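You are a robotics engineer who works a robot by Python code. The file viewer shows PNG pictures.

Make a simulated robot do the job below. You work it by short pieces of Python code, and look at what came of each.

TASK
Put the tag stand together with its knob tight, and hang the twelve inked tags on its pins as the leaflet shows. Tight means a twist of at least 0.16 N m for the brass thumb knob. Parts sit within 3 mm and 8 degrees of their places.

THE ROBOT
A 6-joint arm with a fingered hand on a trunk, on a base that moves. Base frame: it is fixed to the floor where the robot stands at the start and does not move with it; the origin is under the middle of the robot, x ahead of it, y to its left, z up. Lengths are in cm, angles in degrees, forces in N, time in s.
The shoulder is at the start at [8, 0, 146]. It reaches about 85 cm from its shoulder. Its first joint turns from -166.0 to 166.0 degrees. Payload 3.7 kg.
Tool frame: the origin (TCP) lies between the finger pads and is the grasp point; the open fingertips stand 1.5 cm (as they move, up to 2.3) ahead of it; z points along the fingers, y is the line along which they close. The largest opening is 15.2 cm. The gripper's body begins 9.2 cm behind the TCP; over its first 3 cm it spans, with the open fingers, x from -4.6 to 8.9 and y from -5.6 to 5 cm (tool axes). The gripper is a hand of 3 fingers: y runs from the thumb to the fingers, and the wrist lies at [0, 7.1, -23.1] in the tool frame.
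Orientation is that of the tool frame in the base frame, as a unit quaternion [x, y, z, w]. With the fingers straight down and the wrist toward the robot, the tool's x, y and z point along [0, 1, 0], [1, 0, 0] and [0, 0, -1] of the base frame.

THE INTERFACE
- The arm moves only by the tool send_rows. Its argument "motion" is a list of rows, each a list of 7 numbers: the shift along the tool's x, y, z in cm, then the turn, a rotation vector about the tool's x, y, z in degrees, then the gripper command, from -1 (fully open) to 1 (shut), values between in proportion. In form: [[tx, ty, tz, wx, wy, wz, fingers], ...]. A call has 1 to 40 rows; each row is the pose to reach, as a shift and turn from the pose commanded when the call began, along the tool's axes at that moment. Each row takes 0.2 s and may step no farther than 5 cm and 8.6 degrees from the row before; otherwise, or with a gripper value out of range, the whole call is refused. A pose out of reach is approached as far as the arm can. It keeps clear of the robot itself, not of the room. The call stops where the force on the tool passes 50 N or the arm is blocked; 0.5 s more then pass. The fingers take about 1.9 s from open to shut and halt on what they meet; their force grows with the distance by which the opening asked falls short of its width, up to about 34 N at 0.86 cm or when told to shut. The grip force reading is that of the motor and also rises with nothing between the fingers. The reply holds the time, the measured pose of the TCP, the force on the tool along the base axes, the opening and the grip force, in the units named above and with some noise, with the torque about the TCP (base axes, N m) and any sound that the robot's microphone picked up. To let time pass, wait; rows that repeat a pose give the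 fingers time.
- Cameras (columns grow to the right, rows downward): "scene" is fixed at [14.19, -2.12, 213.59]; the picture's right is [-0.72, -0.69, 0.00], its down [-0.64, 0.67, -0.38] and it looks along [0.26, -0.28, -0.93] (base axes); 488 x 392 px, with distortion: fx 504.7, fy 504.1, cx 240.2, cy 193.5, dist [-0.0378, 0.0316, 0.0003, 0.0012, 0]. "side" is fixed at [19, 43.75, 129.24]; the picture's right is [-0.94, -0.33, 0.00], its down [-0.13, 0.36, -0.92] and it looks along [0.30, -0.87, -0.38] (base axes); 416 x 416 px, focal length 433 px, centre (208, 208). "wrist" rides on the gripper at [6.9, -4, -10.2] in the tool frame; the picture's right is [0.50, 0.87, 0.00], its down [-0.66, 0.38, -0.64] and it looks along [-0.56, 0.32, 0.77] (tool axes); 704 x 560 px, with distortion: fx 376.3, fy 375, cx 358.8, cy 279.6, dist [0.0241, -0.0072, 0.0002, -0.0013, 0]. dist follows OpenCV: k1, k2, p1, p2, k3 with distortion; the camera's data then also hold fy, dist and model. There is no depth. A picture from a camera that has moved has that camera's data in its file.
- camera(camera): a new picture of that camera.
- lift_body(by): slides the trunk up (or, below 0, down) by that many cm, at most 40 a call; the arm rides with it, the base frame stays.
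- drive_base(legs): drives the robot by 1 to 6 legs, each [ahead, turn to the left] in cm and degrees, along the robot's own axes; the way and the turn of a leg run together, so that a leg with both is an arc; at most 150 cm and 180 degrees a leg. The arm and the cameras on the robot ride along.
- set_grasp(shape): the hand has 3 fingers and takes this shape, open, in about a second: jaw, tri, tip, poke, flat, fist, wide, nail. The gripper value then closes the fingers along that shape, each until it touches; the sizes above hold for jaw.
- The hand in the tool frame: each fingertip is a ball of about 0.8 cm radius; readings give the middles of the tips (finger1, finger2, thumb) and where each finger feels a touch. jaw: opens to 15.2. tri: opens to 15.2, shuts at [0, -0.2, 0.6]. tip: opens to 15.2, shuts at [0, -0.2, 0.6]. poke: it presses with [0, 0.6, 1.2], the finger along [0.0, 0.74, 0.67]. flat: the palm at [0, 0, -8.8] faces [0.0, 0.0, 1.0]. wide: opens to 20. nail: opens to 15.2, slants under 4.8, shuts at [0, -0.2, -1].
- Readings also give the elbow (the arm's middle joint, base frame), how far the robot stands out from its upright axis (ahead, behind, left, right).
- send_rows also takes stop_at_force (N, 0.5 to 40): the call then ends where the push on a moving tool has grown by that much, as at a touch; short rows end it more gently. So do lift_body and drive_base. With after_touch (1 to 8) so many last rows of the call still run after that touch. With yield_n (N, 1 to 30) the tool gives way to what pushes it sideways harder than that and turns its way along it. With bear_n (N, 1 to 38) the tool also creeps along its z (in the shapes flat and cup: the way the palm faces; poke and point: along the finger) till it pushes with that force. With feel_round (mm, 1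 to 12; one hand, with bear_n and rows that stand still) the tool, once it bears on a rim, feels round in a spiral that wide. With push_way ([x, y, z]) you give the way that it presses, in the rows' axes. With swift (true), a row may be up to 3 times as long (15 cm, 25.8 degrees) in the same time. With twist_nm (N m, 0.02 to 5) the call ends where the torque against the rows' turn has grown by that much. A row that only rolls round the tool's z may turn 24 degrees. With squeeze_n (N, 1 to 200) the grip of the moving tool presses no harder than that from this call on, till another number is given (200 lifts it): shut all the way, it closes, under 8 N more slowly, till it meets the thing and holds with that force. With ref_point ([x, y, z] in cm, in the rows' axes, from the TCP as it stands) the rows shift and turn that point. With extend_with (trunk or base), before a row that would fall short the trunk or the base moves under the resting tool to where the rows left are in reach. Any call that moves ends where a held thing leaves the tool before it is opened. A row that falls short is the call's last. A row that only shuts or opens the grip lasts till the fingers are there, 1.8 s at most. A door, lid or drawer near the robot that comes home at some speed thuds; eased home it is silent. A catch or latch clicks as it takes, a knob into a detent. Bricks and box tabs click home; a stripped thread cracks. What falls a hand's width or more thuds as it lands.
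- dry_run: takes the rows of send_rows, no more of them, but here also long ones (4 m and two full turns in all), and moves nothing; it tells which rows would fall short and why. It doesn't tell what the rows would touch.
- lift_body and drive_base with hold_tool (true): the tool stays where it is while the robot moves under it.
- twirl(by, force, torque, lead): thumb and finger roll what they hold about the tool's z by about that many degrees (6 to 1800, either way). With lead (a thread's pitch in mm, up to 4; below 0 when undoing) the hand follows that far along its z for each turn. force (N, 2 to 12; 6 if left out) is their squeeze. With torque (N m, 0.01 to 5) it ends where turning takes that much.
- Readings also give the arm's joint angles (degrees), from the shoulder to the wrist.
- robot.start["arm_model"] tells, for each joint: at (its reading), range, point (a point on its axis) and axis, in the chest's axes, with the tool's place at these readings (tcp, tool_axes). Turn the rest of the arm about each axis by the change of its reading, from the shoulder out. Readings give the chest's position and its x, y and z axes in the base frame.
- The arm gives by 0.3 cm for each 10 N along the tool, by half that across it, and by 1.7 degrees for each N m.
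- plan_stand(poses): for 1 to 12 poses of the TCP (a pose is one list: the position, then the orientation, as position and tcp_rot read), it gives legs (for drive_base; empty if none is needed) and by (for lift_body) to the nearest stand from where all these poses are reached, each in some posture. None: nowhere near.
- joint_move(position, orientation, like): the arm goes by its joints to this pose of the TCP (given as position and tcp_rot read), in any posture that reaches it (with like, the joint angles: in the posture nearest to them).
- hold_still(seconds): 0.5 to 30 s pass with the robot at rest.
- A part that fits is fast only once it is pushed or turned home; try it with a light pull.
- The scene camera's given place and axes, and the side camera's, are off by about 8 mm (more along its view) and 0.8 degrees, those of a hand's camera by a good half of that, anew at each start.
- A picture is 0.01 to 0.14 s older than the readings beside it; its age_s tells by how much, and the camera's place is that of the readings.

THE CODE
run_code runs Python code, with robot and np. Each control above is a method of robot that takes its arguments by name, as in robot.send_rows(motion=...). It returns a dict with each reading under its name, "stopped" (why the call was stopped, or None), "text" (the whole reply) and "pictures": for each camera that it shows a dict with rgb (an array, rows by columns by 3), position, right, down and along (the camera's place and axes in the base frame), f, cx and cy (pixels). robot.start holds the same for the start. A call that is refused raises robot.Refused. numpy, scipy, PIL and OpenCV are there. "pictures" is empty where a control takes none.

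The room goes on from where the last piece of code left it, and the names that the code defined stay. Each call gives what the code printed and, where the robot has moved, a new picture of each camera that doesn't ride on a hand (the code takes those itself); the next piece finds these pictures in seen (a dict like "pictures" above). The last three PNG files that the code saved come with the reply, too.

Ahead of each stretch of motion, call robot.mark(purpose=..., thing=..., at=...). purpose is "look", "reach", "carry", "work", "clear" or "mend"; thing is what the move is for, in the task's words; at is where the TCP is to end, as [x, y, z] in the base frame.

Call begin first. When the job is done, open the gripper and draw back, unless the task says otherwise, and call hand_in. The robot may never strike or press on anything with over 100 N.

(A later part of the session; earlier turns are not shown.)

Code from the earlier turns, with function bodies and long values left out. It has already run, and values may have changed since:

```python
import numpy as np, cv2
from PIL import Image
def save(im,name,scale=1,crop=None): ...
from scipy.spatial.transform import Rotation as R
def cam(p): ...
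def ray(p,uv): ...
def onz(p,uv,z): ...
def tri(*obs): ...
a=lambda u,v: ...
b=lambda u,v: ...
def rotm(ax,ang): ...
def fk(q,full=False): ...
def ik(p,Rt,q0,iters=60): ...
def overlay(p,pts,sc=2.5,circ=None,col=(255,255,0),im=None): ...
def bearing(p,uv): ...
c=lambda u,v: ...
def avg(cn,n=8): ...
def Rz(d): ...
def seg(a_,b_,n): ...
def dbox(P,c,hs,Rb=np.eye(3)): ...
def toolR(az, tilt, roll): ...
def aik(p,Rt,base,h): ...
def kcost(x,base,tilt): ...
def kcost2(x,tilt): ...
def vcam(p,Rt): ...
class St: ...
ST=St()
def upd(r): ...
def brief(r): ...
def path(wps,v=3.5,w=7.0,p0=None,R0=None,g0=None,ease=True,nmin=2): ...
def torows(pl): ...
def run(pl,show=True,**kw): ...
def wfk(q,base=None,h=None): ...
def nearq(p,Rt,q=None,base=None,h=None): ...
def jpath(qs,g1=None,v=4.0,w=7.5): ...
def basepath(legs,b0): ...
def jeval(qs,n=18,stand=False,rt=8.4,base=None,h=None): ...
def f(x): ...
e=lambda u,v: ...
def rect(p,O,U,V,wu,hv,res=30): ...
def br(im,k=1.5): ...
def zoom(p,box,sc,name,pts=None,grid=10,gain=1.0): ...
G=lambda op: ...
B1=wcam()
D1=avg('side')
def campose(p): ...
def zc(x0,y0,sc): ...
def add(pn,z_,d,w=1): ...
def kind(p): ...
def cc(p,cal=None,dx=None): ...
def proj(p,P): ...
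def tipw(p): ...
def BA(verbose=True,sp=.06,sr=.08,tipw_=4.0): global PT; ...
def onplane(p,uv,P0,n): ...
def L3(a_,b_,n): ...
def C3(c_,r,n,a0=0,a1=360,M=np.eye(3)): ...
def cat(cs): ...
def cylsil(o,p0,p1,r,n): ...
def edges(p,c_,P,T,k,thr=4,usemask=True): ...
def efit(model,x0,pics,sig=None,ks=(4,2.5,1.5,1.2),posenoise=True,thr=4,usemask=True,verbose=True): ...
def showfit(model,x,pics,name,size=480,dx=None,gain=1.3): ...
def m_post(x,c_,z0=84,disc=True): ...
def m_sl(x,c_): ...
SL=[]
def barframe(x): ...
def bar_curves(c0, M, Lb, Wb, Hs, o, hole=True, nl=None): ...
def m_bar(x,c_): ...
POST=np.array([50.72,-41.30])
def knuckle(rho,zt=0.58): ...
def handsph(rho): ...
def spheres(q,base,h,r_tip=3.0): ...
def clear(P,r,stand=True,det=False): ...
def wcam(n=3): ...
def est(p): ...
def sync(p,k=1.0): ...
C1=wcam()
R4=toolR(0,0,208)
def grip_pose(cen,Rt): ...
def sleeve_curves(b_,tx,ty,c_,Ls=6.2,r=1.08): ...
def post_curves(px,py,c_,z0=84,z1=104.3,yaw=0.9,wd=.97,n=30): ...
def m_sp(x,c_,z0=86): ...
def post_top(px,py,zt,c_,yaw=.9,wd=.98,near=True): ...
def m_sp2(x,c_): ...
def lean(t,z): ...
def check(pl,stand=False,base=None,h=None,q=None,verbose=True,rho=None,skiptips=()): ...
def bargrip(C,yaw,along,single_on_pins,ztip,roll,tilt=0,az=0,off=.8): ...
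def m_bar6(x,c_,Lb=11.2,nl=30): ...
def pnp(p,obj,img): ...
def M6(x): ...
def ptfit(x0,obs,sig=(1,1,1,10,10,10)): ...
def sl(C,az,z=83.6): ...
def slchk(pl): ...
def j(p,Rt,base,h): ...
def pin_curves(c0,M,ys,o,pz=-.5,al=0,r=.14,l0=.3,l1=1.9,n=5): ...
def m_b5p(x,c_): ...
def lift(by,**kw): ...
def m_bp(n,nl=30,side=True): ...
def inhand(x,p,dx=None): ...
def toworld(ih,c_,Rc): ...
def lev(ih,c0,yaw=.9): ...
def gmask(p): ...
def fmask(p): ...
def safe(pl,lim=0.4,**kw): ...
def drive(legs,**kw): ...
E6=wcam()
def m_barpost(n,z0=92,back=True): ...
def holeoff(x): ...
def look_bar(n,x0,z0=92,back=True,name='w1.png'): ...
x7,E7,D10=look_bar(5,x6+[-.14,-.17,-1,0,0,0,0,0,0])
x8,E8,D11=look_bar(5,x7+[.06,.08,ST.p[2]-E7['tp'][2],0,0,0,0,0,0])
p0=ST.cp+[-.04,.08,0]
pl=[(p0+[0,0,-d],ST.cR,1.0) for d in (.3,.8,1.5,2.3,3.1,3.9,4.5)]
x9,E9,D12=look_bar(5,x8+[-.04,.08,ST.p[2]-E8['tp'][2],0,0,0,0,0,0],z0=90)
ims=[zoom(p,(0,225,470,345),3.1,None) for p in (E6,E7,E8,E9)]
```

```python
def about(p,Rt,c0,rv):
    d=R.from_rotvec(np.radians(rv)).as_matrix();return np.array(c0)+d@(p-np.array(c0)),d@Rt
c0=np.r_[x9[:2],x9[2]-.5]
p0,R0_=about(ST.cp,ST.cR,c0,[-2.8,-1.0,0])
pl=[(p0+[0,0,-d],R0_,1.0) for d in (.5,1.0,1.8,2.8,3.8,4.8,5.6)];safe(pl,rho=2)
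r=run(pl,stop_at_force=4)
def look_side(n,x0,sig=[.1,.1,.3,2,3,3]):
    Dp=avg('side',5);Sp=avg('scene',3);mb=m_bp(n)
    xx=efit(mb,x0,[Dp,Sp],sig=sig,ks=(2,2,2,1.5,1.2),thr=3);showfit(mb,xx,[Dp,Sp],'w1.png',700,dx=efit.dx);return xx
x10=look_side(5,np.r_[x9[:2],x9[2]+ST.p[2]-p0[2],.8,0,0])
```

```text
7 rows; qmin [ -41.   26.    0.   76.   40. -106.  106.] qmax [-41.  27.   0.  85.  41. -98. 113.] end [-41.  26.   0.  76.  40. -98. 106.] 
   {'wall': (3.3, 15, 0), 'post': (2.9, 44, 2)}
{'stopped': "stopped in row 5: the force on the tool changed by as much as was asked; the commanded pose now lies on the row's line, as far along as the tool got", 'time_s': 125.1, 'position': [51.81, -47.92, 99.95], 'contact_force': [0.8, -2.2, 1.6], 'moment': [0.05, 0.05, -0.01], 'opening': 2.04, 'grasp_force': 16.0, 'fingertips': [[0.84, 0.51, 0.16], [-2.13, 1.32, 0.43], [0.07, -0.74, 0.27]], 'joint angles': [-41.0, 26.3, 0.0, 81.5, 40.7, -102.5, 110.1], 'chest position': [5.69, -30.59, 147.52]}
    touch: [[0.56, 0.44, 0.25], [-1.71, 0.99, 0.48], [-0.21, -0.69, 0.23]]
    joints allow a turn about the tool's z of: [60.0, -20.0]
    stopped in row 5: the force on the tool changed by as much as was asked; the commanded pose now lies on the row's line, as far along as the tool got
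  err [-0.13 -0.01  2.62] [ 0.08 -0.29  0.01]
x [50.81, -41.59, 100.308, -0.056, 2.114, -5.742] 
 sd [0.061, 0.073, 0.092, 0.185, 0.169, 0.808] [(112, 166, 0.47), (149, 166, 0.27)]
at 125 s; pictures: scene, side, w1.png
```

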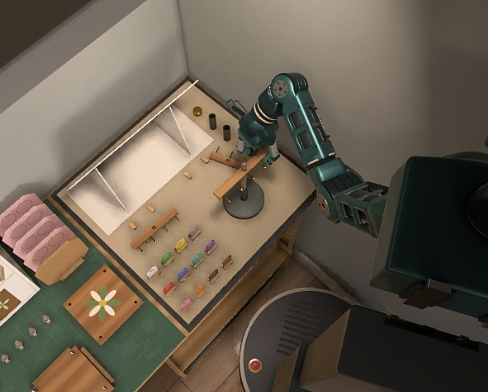

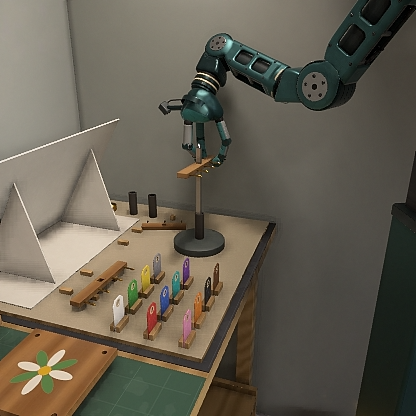

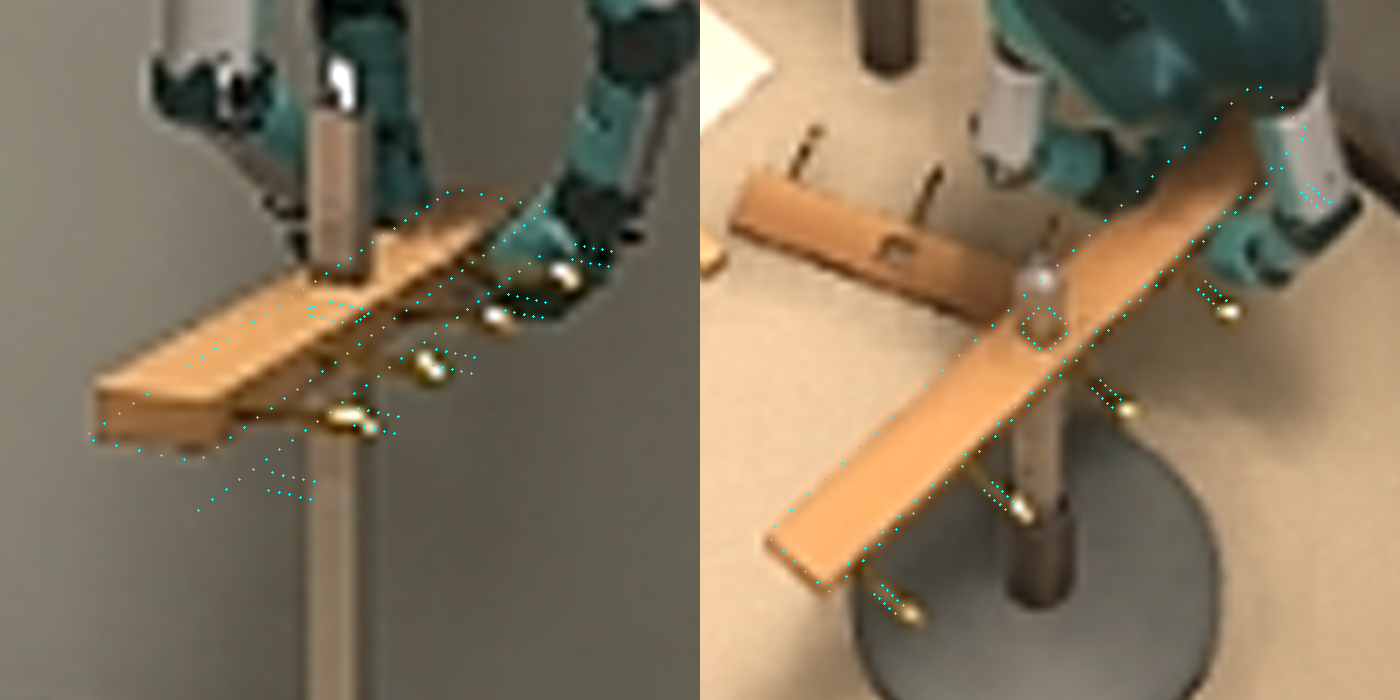

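```python
x10=look_side(5,np.r_[x9[:2],101.1,.8,5.5,0])
E10=wcam();Image.fromarray(zoom(E10,(0,225,470,345),3.1,None)).save('w2.png')
r=upd(robot.hold_still(seconds=0.5));brief(r)
```

```text
x [50.711, -41.434, 100.874, 0.971, 5.459, -0.737] 
 sd [0.061, 0.073, 0.091, 0.184, 0.14, 0.607] [(152, 166, 0.3), (148, 166, 0.25)]
{'stopped': None, 'time_s': 125.6, 'position': [51.8, -47.92, 99.96], 'contact_force': [1.8, -2.2, 1.4], 'moment': [0.05, 0.04, -0.02], 'opening': 2.0, 'grasp_force': 16.2, 'fingertips': [[0.84, 0.51, 0.16], [-2.13, 1.32, 0.43], [0.0, -0.8, 0.25]], 'joint angles': [-41.0, 26.3, 0.0, 81.5, 40.7, -102.5, 110.1], 'chest position': [5.68, -30.58, 147.53]}
    mean force: [1.16, -2.29, 1.26]
    touch: [[0.56, 0.56, 0.35], [-1.72, 0.95, 0.51], [-0.19, -0.7, 0.3]]
at 126 s; pictures: scene, side, w1.png, w2.png
```

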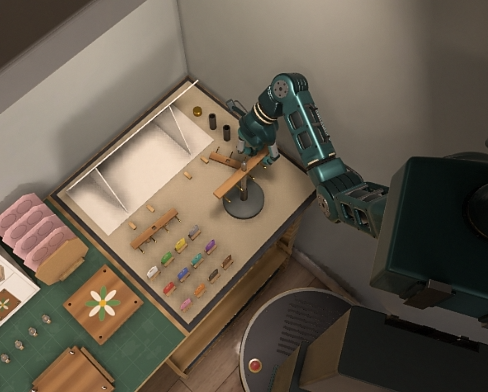

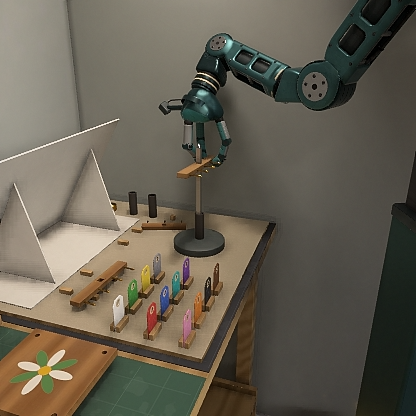

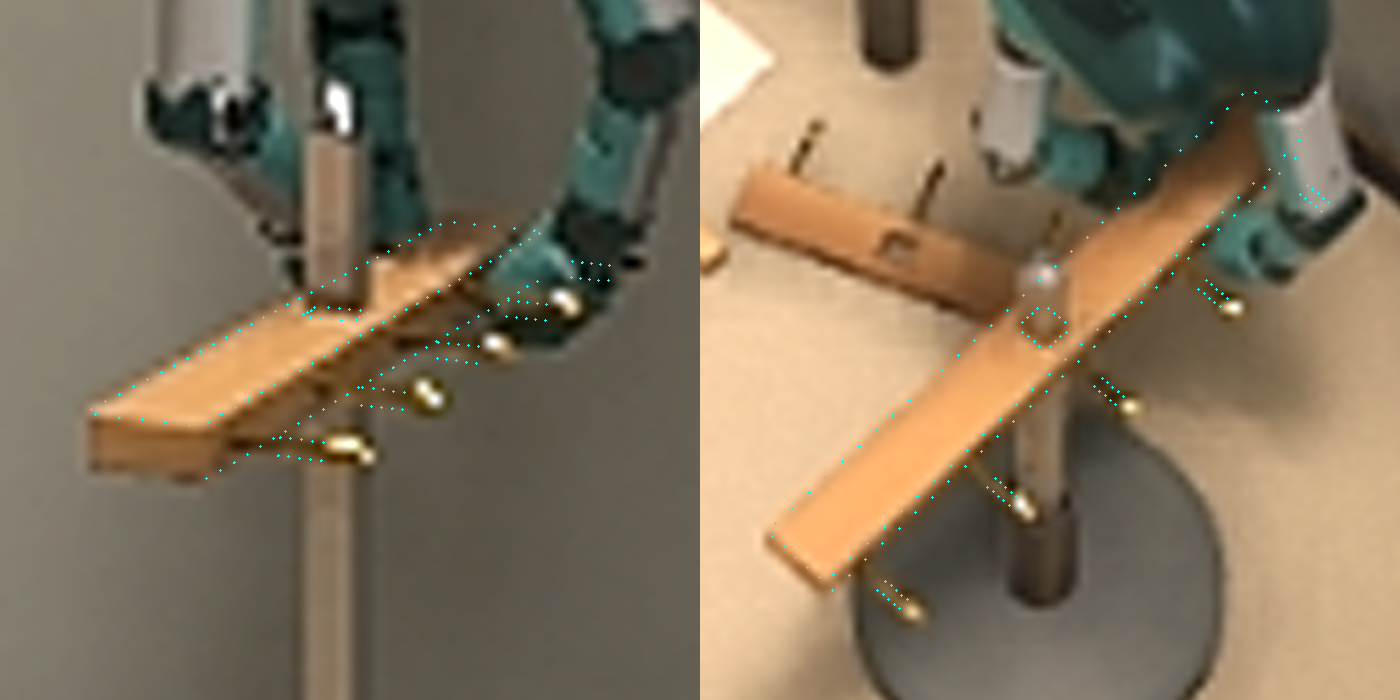

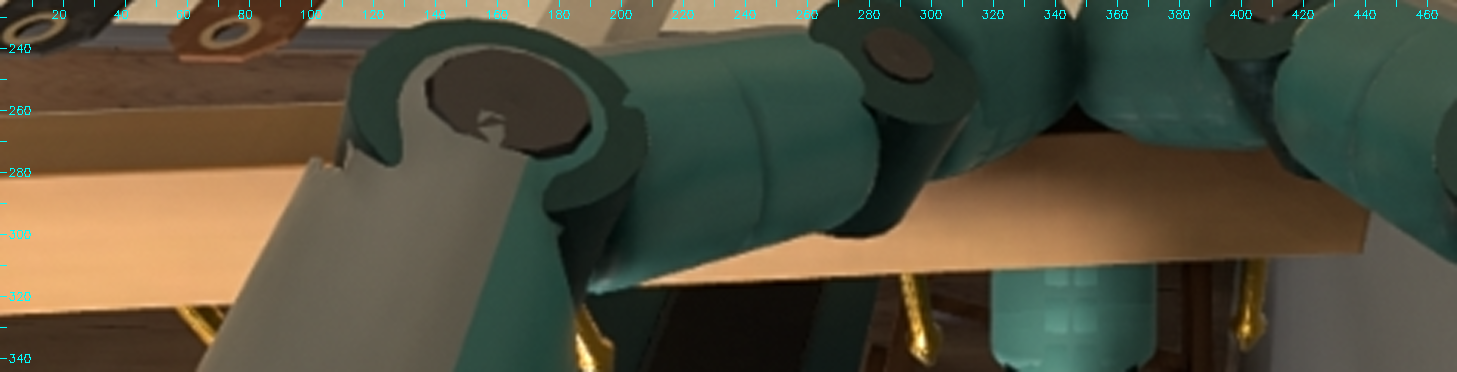

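```python
robot.mark(purpose='mend',thing='long bar (5 pins)',at=[51.8,-48,100.7])
c0=np.r_[x10[:2],x10[2]-.5];pl=[]
for f_ in (.33,.66,1,1):
    p0,R0_=about(ST.cp,ST.cR,c0,[-6.0*f_,0,0]);pl.append((p0+np.array([.03,-.06,0])*f_,R0_,1.0))
pl.append(pl[-1]);safe(pl,rho=2)
r=run(pl)
x11=look_side(5,np.r_[x10[:3],.8,0,0])
```

```text
5 rows; qmin [ -44.   25.    0.   83.   35. -103.  110.] qmax [ -42.   26.    0.   86.   39. -103.  111.] end [ -44.   25.    0.   86.   35. -103.  111.] 
   {'wall': (4.0, 15, 0), 'post': (2.7, 44, 0)}
{'stopped': None, 'time_s': 127.1, 'position': [51.86, -48.06, 100.39], 'contact_force': [-1.2, -0.3, -2.0], 'moment': [0.02, -0.03, 0.03], 'opening': 1.94, 'grasp_force': 15.8, 'fingertips': [[0.84, 0.51, 0.16], [-2.13, 1.32, 0.43], [0.0, -0.8, 0.25]], 'joint angles': [-43.9, 25.4, 0.0, 85.4, 35.0, -102.7, 111.4], 'chest position': [5.66, -30.57, 147.53]}
    mean force: [-0.87, -1.37, -2.24]
    touch: [[0.67, 0.47, 0.29], [-1.67, 0.99, 0.54], [-0.22, -0.74, 0.32]]
    joints allow a turn about the tool's z of: [60.0, -20.0]
  err [ 0.02 -0.07 -0.24] [ 0.18  0.02 -0.04]
x [50.705, -41.368, 100.598, 2.596, 0.401, -6.26] 
 sd [0.061, 0.073, 0.094, 0.172, 0.189, 0.877] [(124, 166, 0.47), (150, 166, 0.3)]
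at 127 s; pictures: scene, side, w1.png
```

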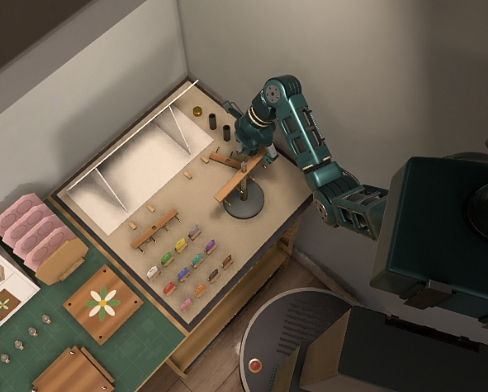

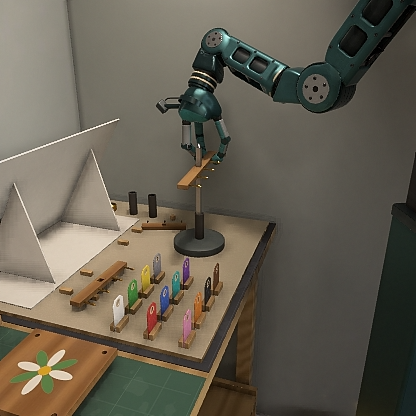

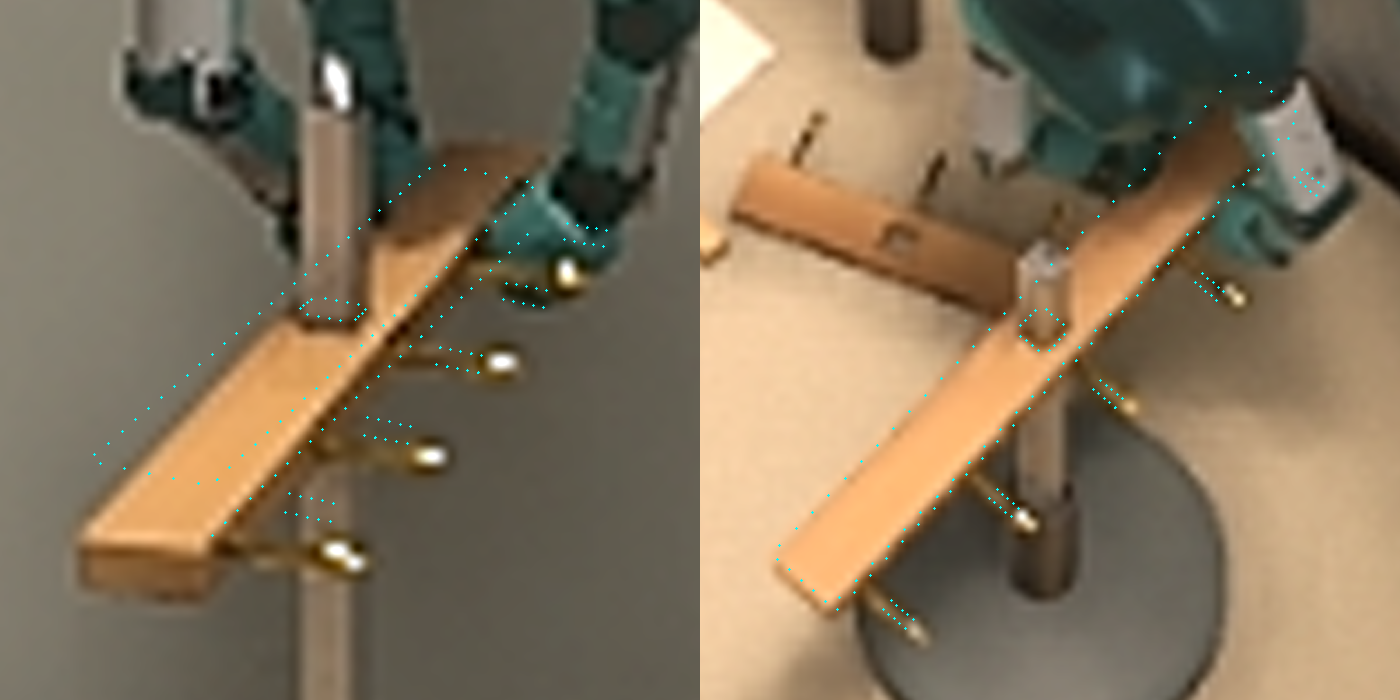

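```python
robot.mark(purpose='carry',thing='long bar (5 pins)',at=[51.8,-48,89.5])
pl=[]
for d in (.4,1.0,2,3,4,5,6,7,8,8.8,9.5):
    p0,R0_=about(ST.cp,ST.cR,ST.cp-[0,0,.4],[min(d,3)/3*2.0,0,0]);pl.append((p0+[-.02,-.04,-d],R0_,1.0))
safe(pl,rho=2)
r=run(pl,stop_at_force=5)
x12=look_side(5,np.r_[x10[:2],ST.p[2]-.05,.8,-4,0])
```

```text
11 rows; qmin [ -44.   24.    0.   65.   35. -102.   99.] qmax [-43.  25.   0.  85.  36. -87. 111.] end [-43.  25.   0.  65.  36. -87.  99.] 
   {'wall': (4.8, 15, 3), 'post': (2.2, 40, 6)}
{'stopped': None, 'time_s': 131.4, 'position': [51.85, -47.86, 91.02], 'contact_force': [0.7, -1.3, 0.6], 'moment': [0.03, -0.02, -0.01], 'opening': 1.95, 'grasp_force': 15.7, 'fingertips': [[0.84, 0.51, 0.16], [-2.13, 1.32, 0.43], [0.0, -0.8, 0.25]], 'joint angles': [-43.0, 24.4, 0.0, 65.9, 35.6, -86.3, 99.7], 'chest position': [5.68, -30.57, 147.53]}
    touch: [[0.6, 0.41, 0.33], [-1.7, 1.02, 0.45], [-0.22, -0.77, 0.22]]
    joints allow a turn about the tool's z of: [60.0, -60.0]
  err [ 0.03  0.18 -0.11] [-0.44 -0.13 -0.42]
x [50.706, -41.455, 91.007, -0.043, -3.171, 0.246] 
 sd [0.06, 0.074, 0.097, 0.175, 0.169, 0.712] [(155, 166, 0.22), (151, 166, 0.44)]
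at 131 s; pictures: scene, side, w1.png
```

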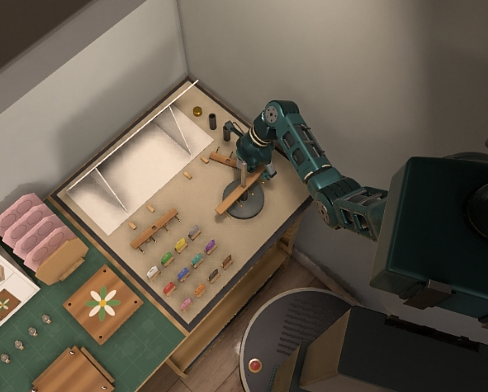

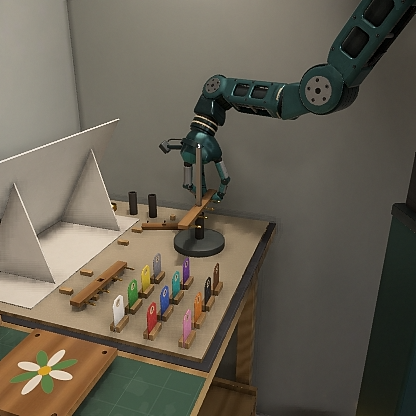

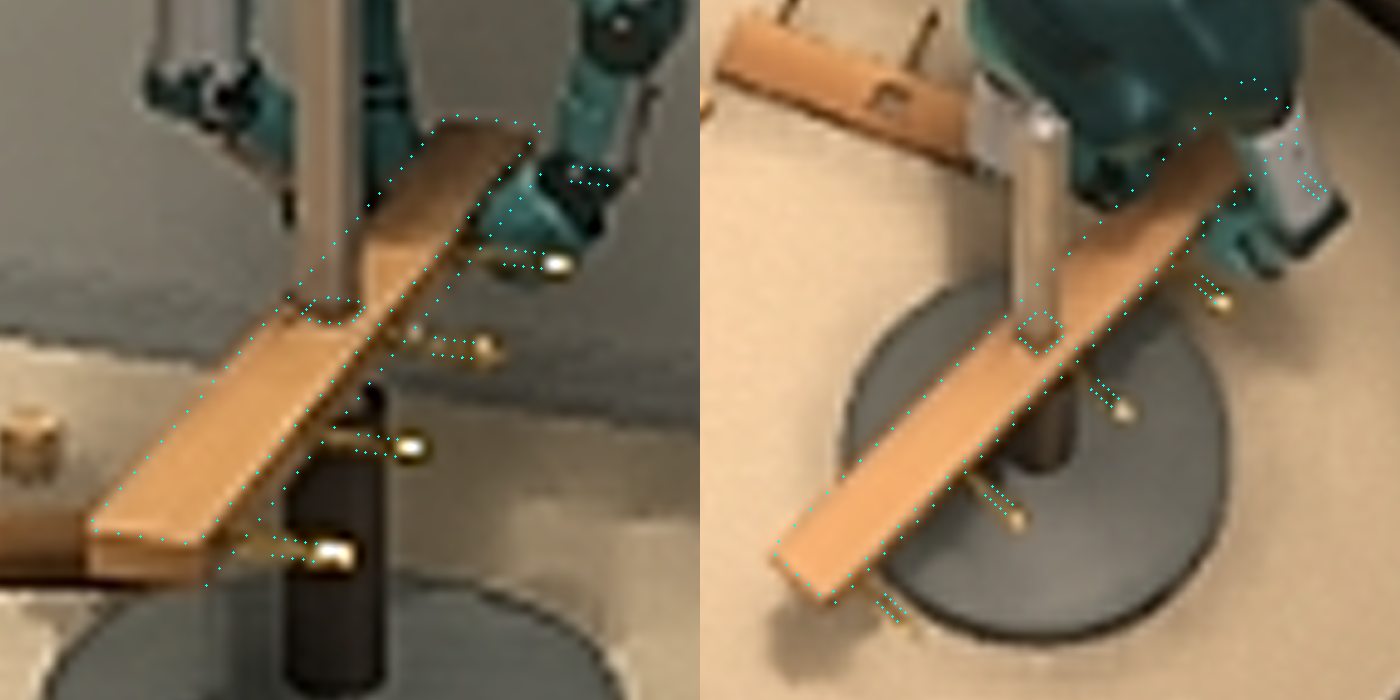

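```python
pl=[(ST.cp+[0,-.03,-d],ST.cR,1.0) for d in (.4,.8,1.15,1.4,1.6)]
r=run(pl,stop_at_force=4)
x12=look_side(5,np.r_[x10[:2],89.85,.5,0,0])
```

```text
{'stopped': None, 'time_s': 132.9, 'position': [51.87, -47.85, 89.48], 'contact_force': [1.0, 0.9, 1.8], 'moment': [0.06, 0.03, -0.01], 'opening': 2.04, 'grasp_force': 16.3, 'fingertips': [[0.84, 0.51, 0.16], [-2.13, 1.32, 0.43], [0.07, -0.76, 0.14]], 'joint angles': [-43.0, 25.2, 0.0, 61.2, 35.9, -83.3, 97.4], 'chest position': [5.54, -30.48, 147.35]}
    touch: [[0.58, 0.51, 0.24], [-1.75, 1.0, 0.58], [-0.22, -0.58, 0.3]]
    joints allow a turn about the tool's z of: [60.0, -50.0]
  err [ 0.05  0.22 -0.05] [-0.3  -0.05 -0.53]
x [50.749, -41.565, 90.133, 0.988, 3.015, -1.402] 
 sd [0.06, 0.075, 0.098, 0.177, 0.155, 0.684] [(152, 166, 0.18), (147, 166, 0.45)]
at 133 s; pictures: scene, side, w1.png
```

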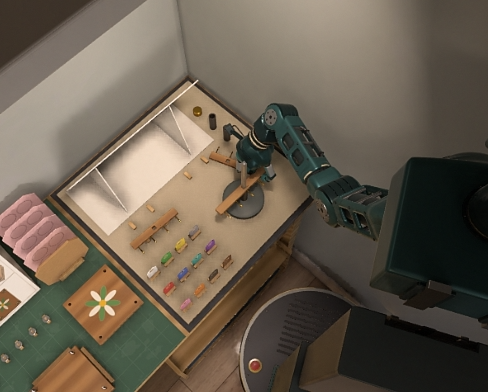

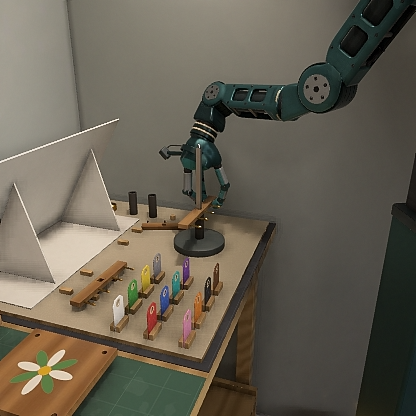

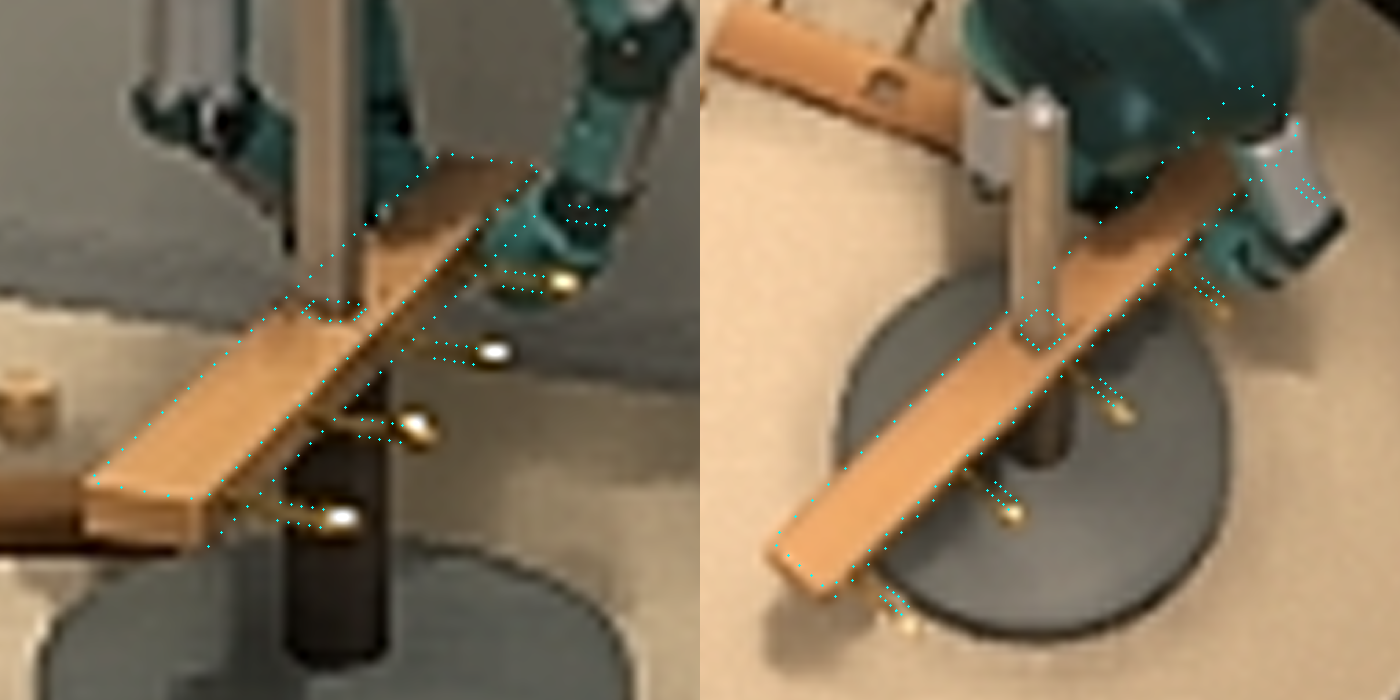

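```python
EXTRA={'s3':([73.9,-52.5,84.2],[.9,.9,3.1])}
R3=toolR(0,0,202)
op=[(ST.cp,ST.cR,G(4.4))]
pl=path([(ST.cp+[.1,-.2,3.2],ST.cR),((57,-49.5,98),toolR(180,2,222)),((63.5,-51.3,104),toolR(0,0,207))],g0=G(4.4),v=3)
safe(pl[2:],stand=1,q=ST.q)
h2=133.5
pl2=path([((68.19,-52.6,89.8),R3,G(4.0))],p0=pl[-1][0]-[0,0,ST.h-h2]+[0,0,0],R0=pl[-1][1],g0=G(4.4),v=2.2)
check(pl2,stand=1,h=h2,q=nearq(*pl[-1][:2]));check([((68.19,-52.6,87.1),R3,G(3.4))],h=h2,stand=1)
for h in (140,144,147.5): print(h,j((*POST,112.3),toolR(0,0,208),ST.base,h))
```

```text
7 rows; qmin [-44.  25.   0.  65.  29. -89. 108.] qmax [-42.  40.   0.  73.  36. -77. 134.] end [-44.  40.   0.  65.  29. -77. 134.] 
   {'wall': (3.4, 15, 6), 'easel': (4.1, 44, 6), 'post': (3.6, 16, 0), 'bars': (3.5, 39, 0)}
5 rows; qmin [-45.  41.   0.  40.  28. -76. 133.] qmax [-44.  52.   0.  63.  28. -63. 134.] end [-45.  52.   0.  40.  28. -63. 133.] 
   {'wall': (2.3, 19, 4), 'easel': (4.1, 40, 4), 's3': (2.0, 48, 4)}
1 rows; qmin [-45.  54.   0.  30.  30. -55. 128.] qmax [-45.  54.   0.  30.  30. -55. 128.] end [-45.  54.   0.  30.  30. -55. 128.] 
   {'wall': (2.3, 19, 0), 'easel': (5.4, 40, 0), 'table': (4.6, 48, 0), 's3': (0.8, 47, 0)}
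140 None
144 [-53.0, 27.0, 0.0, 119.0, 26.0, -112.0, 158.0]
147.5 [-53.0, 23.0, 0.0, 117.0, 25.0, -106.0, 155.0]
at 133 s; pictures: none, as the robot has not moved
```

```python
robot.mark(purpose='clear',thing='long bar (5 pins)',at=list(ST.cp+[0,0,3.2]))
run(op,show=False)
robot.mark(purpose='reach',thing='second sleeve',at=[68.19,-52.6,87.1])
run(pl,show=False)
lift(-13.3)
pl2=path([((68.19,-52.6,89.9),R3,G(4.0))],v=2.0);safe(pl2,stand=1)
run(pl2);F1=wcam();save(F1['rgb'],'w2.png',1.5)
x=efit(m_sl,SL[1],[F1,C1,B1,D1],sig=[.3,.3,.3,.3,.02,.02],ks=(6,3,1.5));print(efit.dx[0].round(2),est(F1)[0])
x12=look_side(5,np.r_[x10[:2],89.85,.5,0,0])
```

```text
lift None 134.13 [ 63.55 -51.17  90.75] [ 0.05  0.13 -0.03]
5 rows; qmin [-45.  41.   0.  40.  28. -76. 133.] qmax [-44.  52.   0.  63.  28. -62. 134.] end [-45.  52.   0.  40.  28. -62. 133.] 
   {'wall': (2.3, 19, 4), 'easel': (4.1, 40, 4), 's3': (2.1, 48, 4)}
{'stopped': None, 'time_s': 140.4, 'position': [68.21, -52.4, 89.72], 'contact_force': [0.1, -0.4, -0.1], 'moment': [0.03, 0.02, -0.02], 'opening': 3.95, 'grasp_force': 0.1, 'fingertips': [[2.53, 1.43, 0.52], [-2.45, 1.33, 0.62], [0.04, -2.87, 0.72]], 'joint angles': [-45.4, 52.4, 0.0, 38.1, 28.2, -61.2, 132.5], 'chest position': [5.72, -30.44, 134.14]}
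    joints allow a turn about the tool's z of: [30.0, -10.0]
  err [ 0.02  0.2  -0.18] [0.03 0.25 0.02]
x [68.176, -52.52, 87.351, 81.192, 1.079, 0.751] 
 sd [0.038, 0.04, 0.057, 0.078, 0.005, 0.005] [(64, 64, 0.22), (59, 64, 0.18), (64, 64, 0.14), (48, 48, 0.22)]
[ 0.06  0.08 -0.03 -0.05  0.02 -0.  ] [ 68.24721743 -52.36145201  89.7113253 ]
x [50.751, -41.424, 90.086, -0.479, 0.018, -1.875] 
 sd [0.06, 0.074, 0.097, 0.152, 0.149, 0.685] [(160, 166, 0.15), (158, 166, 0.32)]
at 140 s; pictures: scene, side, w2.png, w1.png
```

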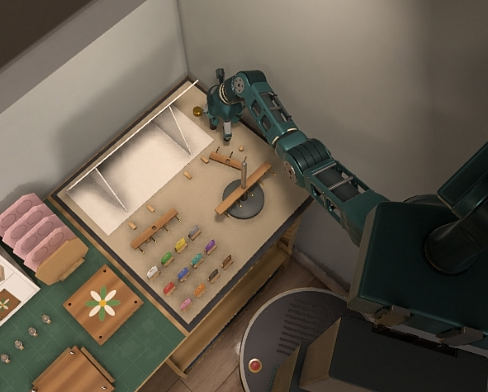

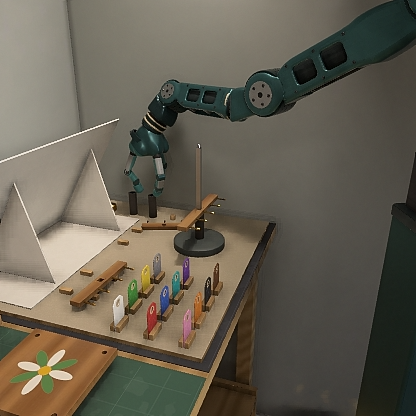

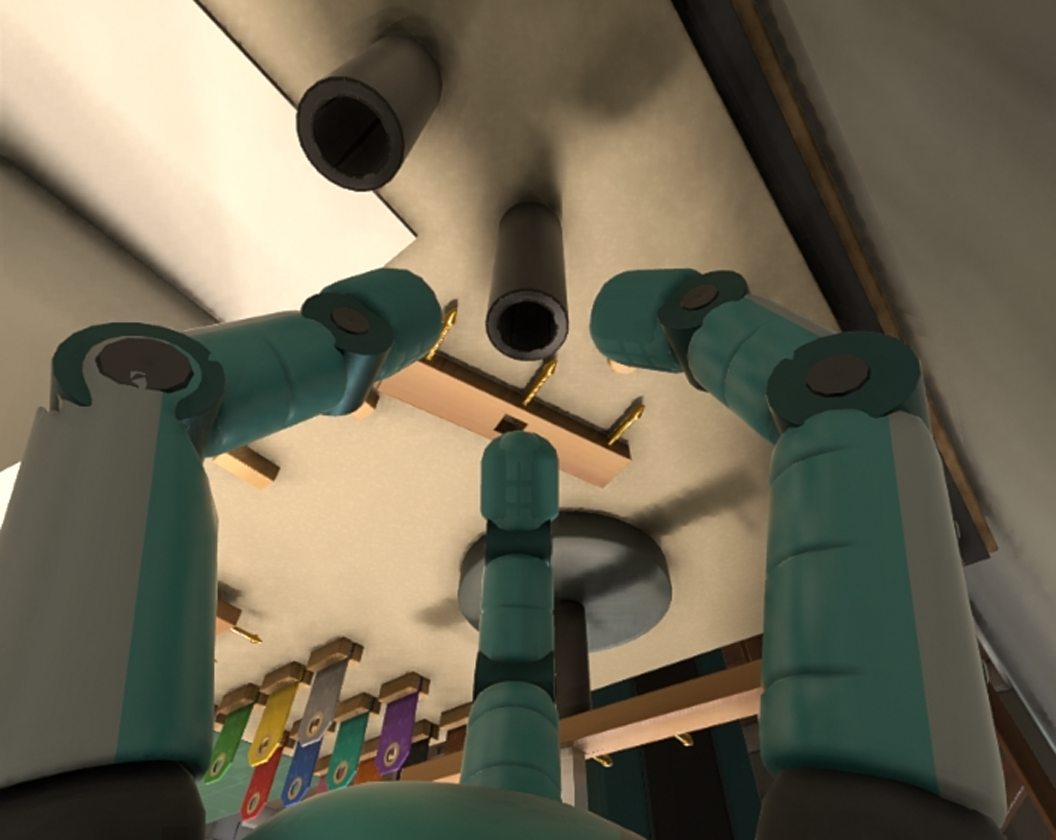

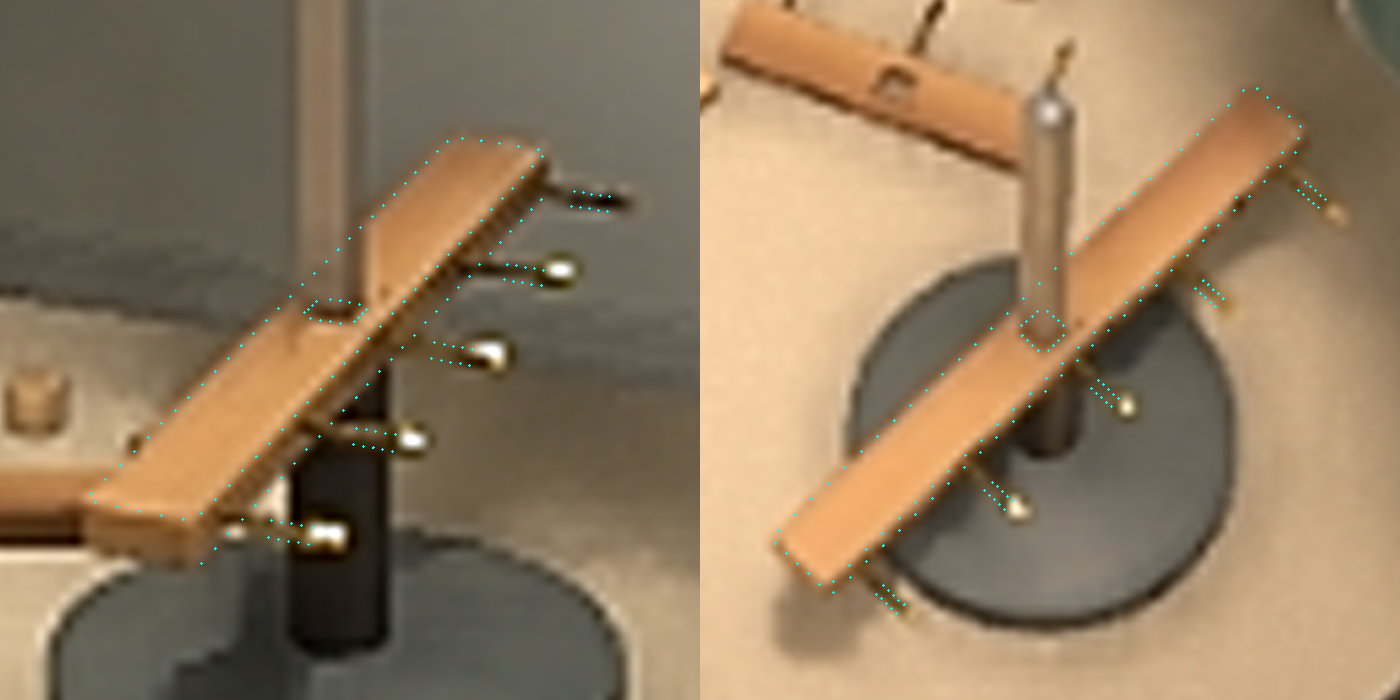

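```python
sync(F1,.7)
pg=np.array([68.17,-52.5,87.15])
run([(pg+[0,0,1.7],R3,G(3.7)),(pg+[0,0,.8],R3,G(3.4)),(pg+[0,0,.2],R3,G(3.4)),(pg,R3,G(3.4))],show=False)
r=run([(pg,R3,1.0)]*2,squeeze_n=6)
assert r['text'].count('touch')
F2=wcam(1)
robot.mark(purpose='carry',thing='second sleeve',at=[50.7,-41.4,96.3])
pl=path([(pg+[0,0,2.2],R3),((64,-50.3,94.5),toolR(0,0,204)),((60.5,-48,98.5),toolR(0,0,206))],v=2.6);safe(pl,stand=1,rho=1.8)
run(pl,show=False)
lift(13.3)
POST=np.array([50.72,-41.38])
pl=path([((*POST,112.3),R4)],v=2.6);safe(pl,stand=1,rho=1.8)
run(pl);F3=wcam();D13=avg('side',5)
def look_sl(Wp,Dp,zb,z0):
    def mm(x,c_):
        cs=post_curves(x[5],x[6],c_,z0,wd=.965)+sleeve_curves(x[:3],x[3],x[4],c_,Ls=6.27,r=1.09)
        if kind(c_)=='w': cs+=post_top(x[5],x[6],x[7],c_,wd=.965)
        return cat(cs)
    x=efit(mm,[*ST.p[:2],zb,0,0,*POST,104.4],[Wp,Dp],sig=[.3,.3,.3,2,2,.2,.2,.01],ks=(7,4,2.5,1.5,1.2),thr=2.5);print('offset',x[:2]-x[5:7]);showfit(mm,x,[Wp,Dp],'w1.png',740,dx=efit.dx,gain=1.6);return x
x=look_sl(F3,D13,ST.p[2]-(F2['tp'][2]-81.1),97)
```

```text
{'stopped': None, 'time_s': 143.0, 'position': [68.22, -52.42, 87.22], 'contact_force': [0.4, -0.1, 0.8], 'moment': [-0.01, 0.01, -0.01], 'opening': 1.64, 'grasp_force': 4.2, 'fingertips': [[1.48, 0.87, 0.71], [-1.44, 0.76, 0.63], [-0.02, -1.75, 0.58]], 'joint angles': [-45.4, 53.8, 0.0, 29.4, 30.4, -54.5, 128.1], 'chest position': [5.71, -30.43, 134.14]}
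    mean force: [0.12, -0.45, 0.35]
    touch: [[1.01, 0.41, 0.69], [-0.87, 0.37, 0.53], [-0.02, -1.09, 0.62]]
    joints allow a turn about the tool's z of: [30.0, 0.0]
  err [0.05 0.08 0.07] [-0.22 -0.13 -0.08]
8 rows; qmin [-47.  37.   0.  33.  26. -94. 130.] qmax [-45.  53.   0.  88.  30. -57. 146.] end [-47.  37.   0.  88.  26. -94. 146.] 
   {'wall': (2.4, 19, 0), 'easel': (4.1, 40, 2), 'post': (5.0, 35, 7), 'table': (5.6, 48, 0), 's3': (1.7, 47, 0)}
lift None 147.34 [ 60.5  -47.83 111.69] [-0.    0.17 -0.01]
7 rows; qmin [ -52.   23.    0.   90.   25. -106.  147.] qmax [-47.  36.   0. 118.  26. -95. 155.] end [ -52.   23.    0.  118.   25. -106.  155.] 
   {'post': (5.4, 39, 4)}
{'stopped': None, 'time_s': 149.1, 'position': [50.64, -41.08, 112.3], 'contact_force': [-0.2, 0.3, 0.0], 'moment': [-0.03, -0.04, -0.01], 'opening': 1.51, 'grasp_force': 4.3, 'fingertips': [[1.48, 0.87, 0.71], [-1.44, 0.76, 0.63], [-0.03, -1.66, 0.74]], 'joint angles': [-52.7, 22.9, 0.0, 118.1, 24.7, -105.9, 155.9], 'chest position': [5.73, -30.34, 147.35]}
    touch: [[0.93, 0.38, 0.71], [-0.9, 0.44, 0.56], [-0.09, -1.16, 0.75]]
    joints allow a turn about the tool's z of: [20.0, -30.0]
  err [-0.08  0.3   0.  ] [ 0.02 -0.41 -0.52]
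x [50.523, -40.966, 106.157, 0.796, 0.257, 50.666, -41.349, 104.4] 
 sd [0.052, 0.059, 0.052, 0.147, 0.161, 0.053, 0.061, 0.01] [(128, 152, 0.16), (100, 100, 0.1)]
offset [-0.14233832  0.38284053]
at 149 s; pictures: scene, side, w1.png
```

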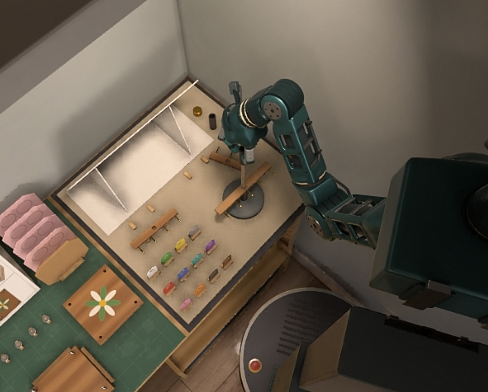

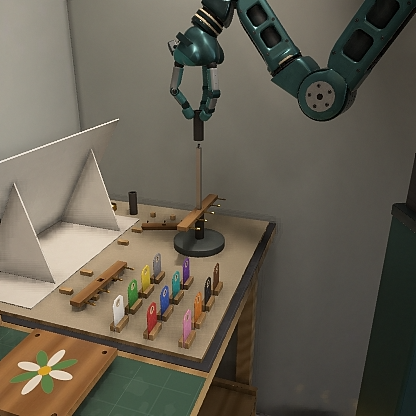

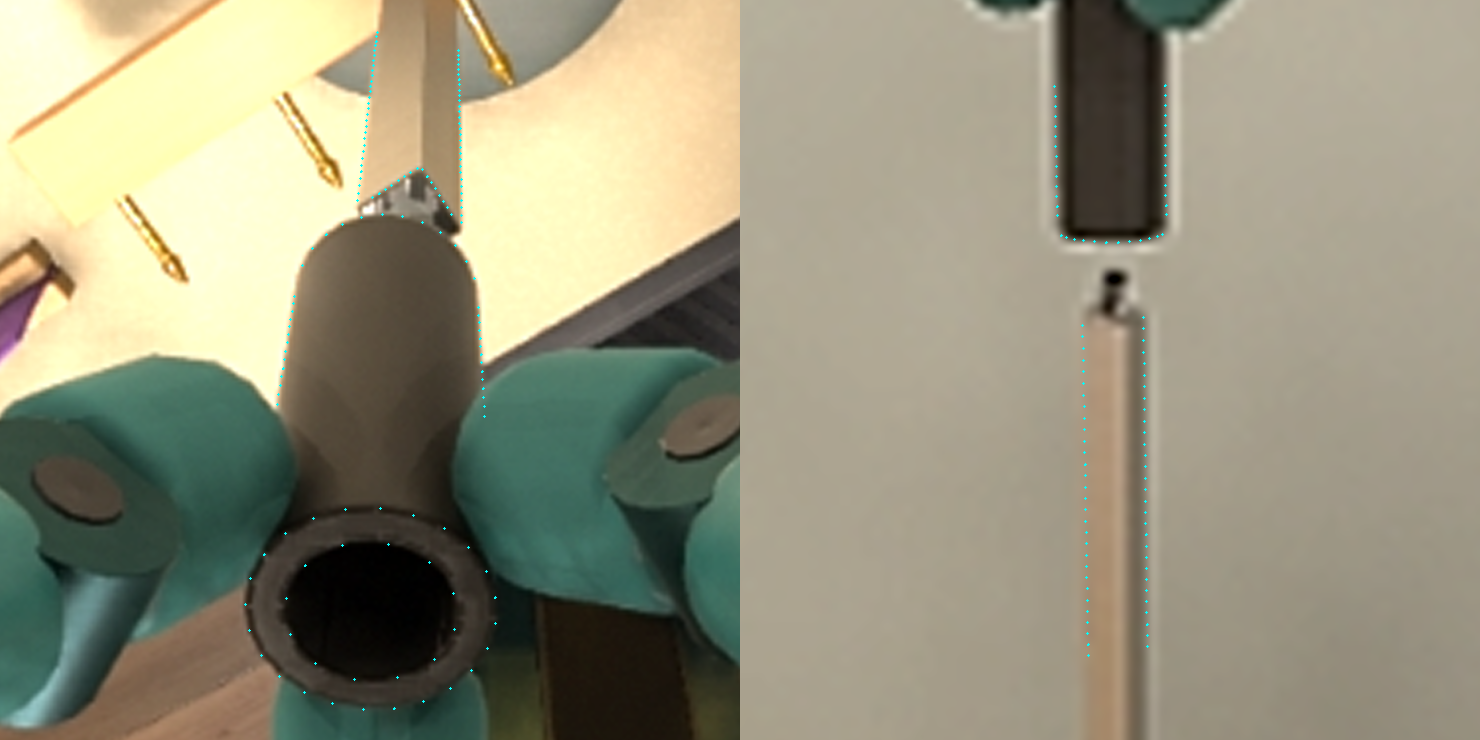

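```python
p0=ST.cp+[.13,-.34,0]
pl=[(p0+[0,0,-d],ST.cR,1.0) for d in (.3,.8,1.3,1.55,1.8,2.05,2.4,3,4,5.5,7,8.5,10,11.5,13,14.2,15.0,15.4)]
r=run(pl,stop_at_force=3)
F4=wcam();save(F4['rgb'],'w1.png',1.2);zoom(avg('side',3),(150,90,260,260),6,'w2.png');
```

```text
{'stopped': "stopped in row 14: the force on the tool changed by as much as was asked; the commanded pose now lies on the row's line, as far along as the tool got", 'time_s': 154.4, 'position': [50.87, -41.61, 102.28], 'contact_force': [-0.1, 1.1, -0.9], 'moment': [0.01, 0.02, -0.01], 'opening': 1.52, 'grasp_force': 4.9, 'fingertips': [[1.37, 0.77, 0.74], [-1.51, 0.79, 0.55], [-0.03, -1.66, 0.74]], 'joint angles': [-52.0, 14.2, 0.0, 106.2, 24.2, -87.4, 146.9], 'chest position': [5.54, -30.27, 147.36]}
    touch: [[0.94, 0.43, 0.71], [-0.98, 0.47, 0.6], [0.03, -1.12, 0.71]]
    joints allow a turn about the tool's z of: [20.0, -50.0]
    stopped in row 14: the force on the tool changed by as much as was asked; the commanded pose now lies on the row's line, as far along as the tool got
  err [0.02 0.11 5.38] [ 0.08 -0.31 -0.52]
at 154 s; pictures: scene, side, w1.png, w2.png
```

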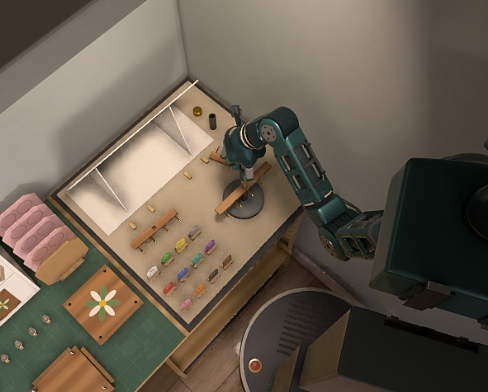

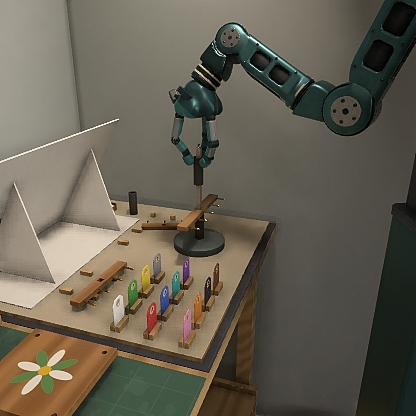

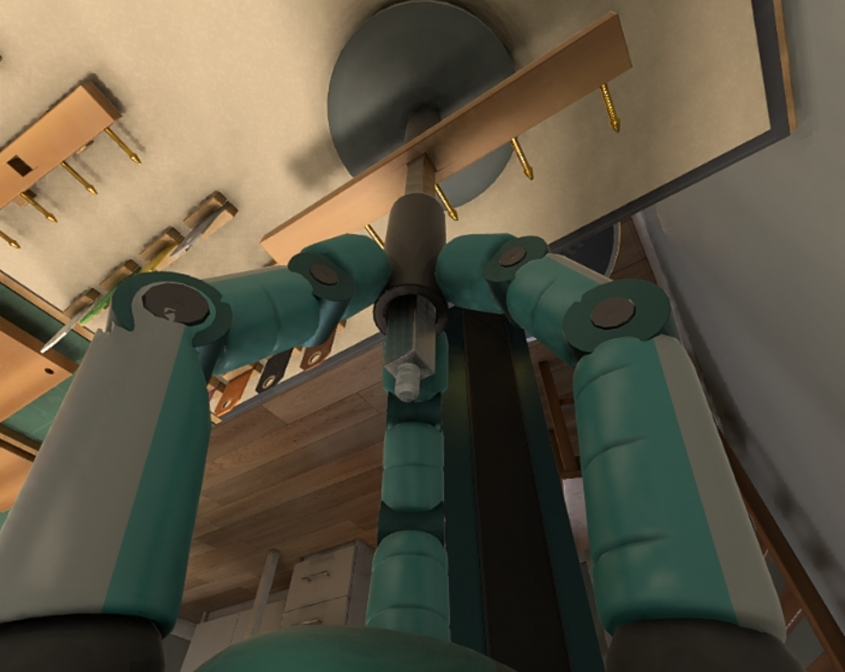

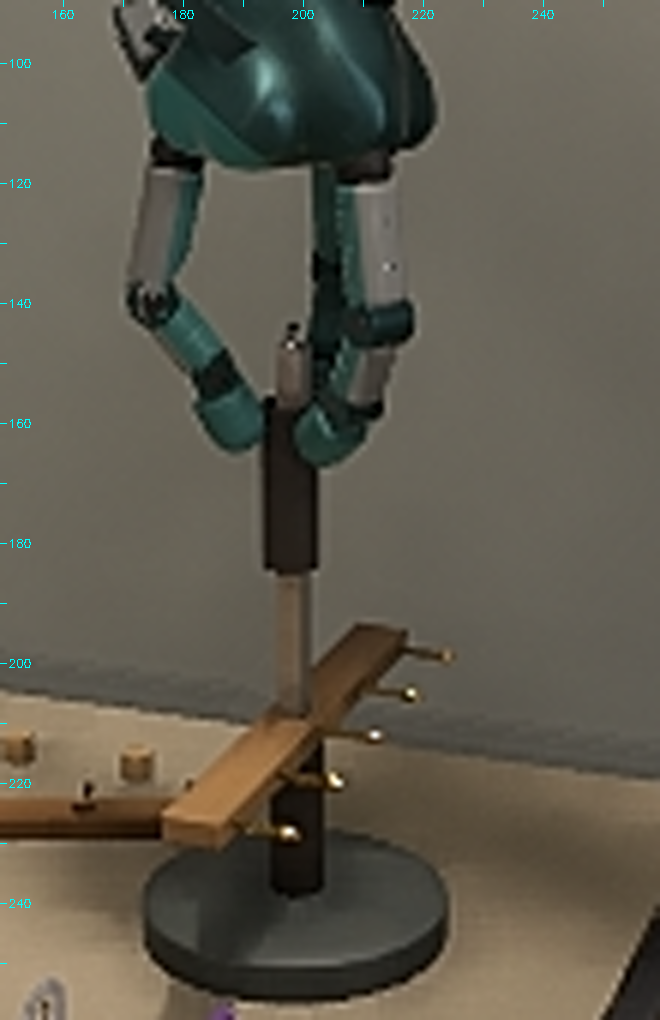

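```python
p0=np.r_[ST.cp[:2]+[-.03,.1],0]
pl=[(p0+[0,0,z],ST.cR,1.0) for z in (101.7,100.7,99.5,98.4,97.6,97.1,96.8)]
r=run(pl,stop_at_force=5)
zoom(avg('side',3),(150,90,260,260),6,'w2.png');
```

```text
{'stopped': None, 'time_s': 157.2, 'position': [50.91, -41.49, 96.9], 'contact_force': [0.4, -0.3, -0.2], 'moment': [-0.01, -0.01, 0.02], 'opening': 1.51, 'grasp_force': 4.2, 'fingertips': [[1.5, 0.88, 0.67], [-1.48, 0.79, 0.61], [-0.03, -1.66, 0.74]], 'joint angles': [-52.2, 11.3, 0.0, 97.9, 24.7, -77.2, 142.4], 'chest position': [5.63, -30.37, 147.32]}
    touch: [[1.03, 0.41, 0.75], [-1.05, 0.42, 0.69], [-0.02, -1.1, 0.71]]
    joints allow a turn about the tool's z of: [20.0, -70.0]
  err [0.07 0.02 0.1 ] [0. 0. 0.]
at 157 s; pictures: scene, side, w2.png
```

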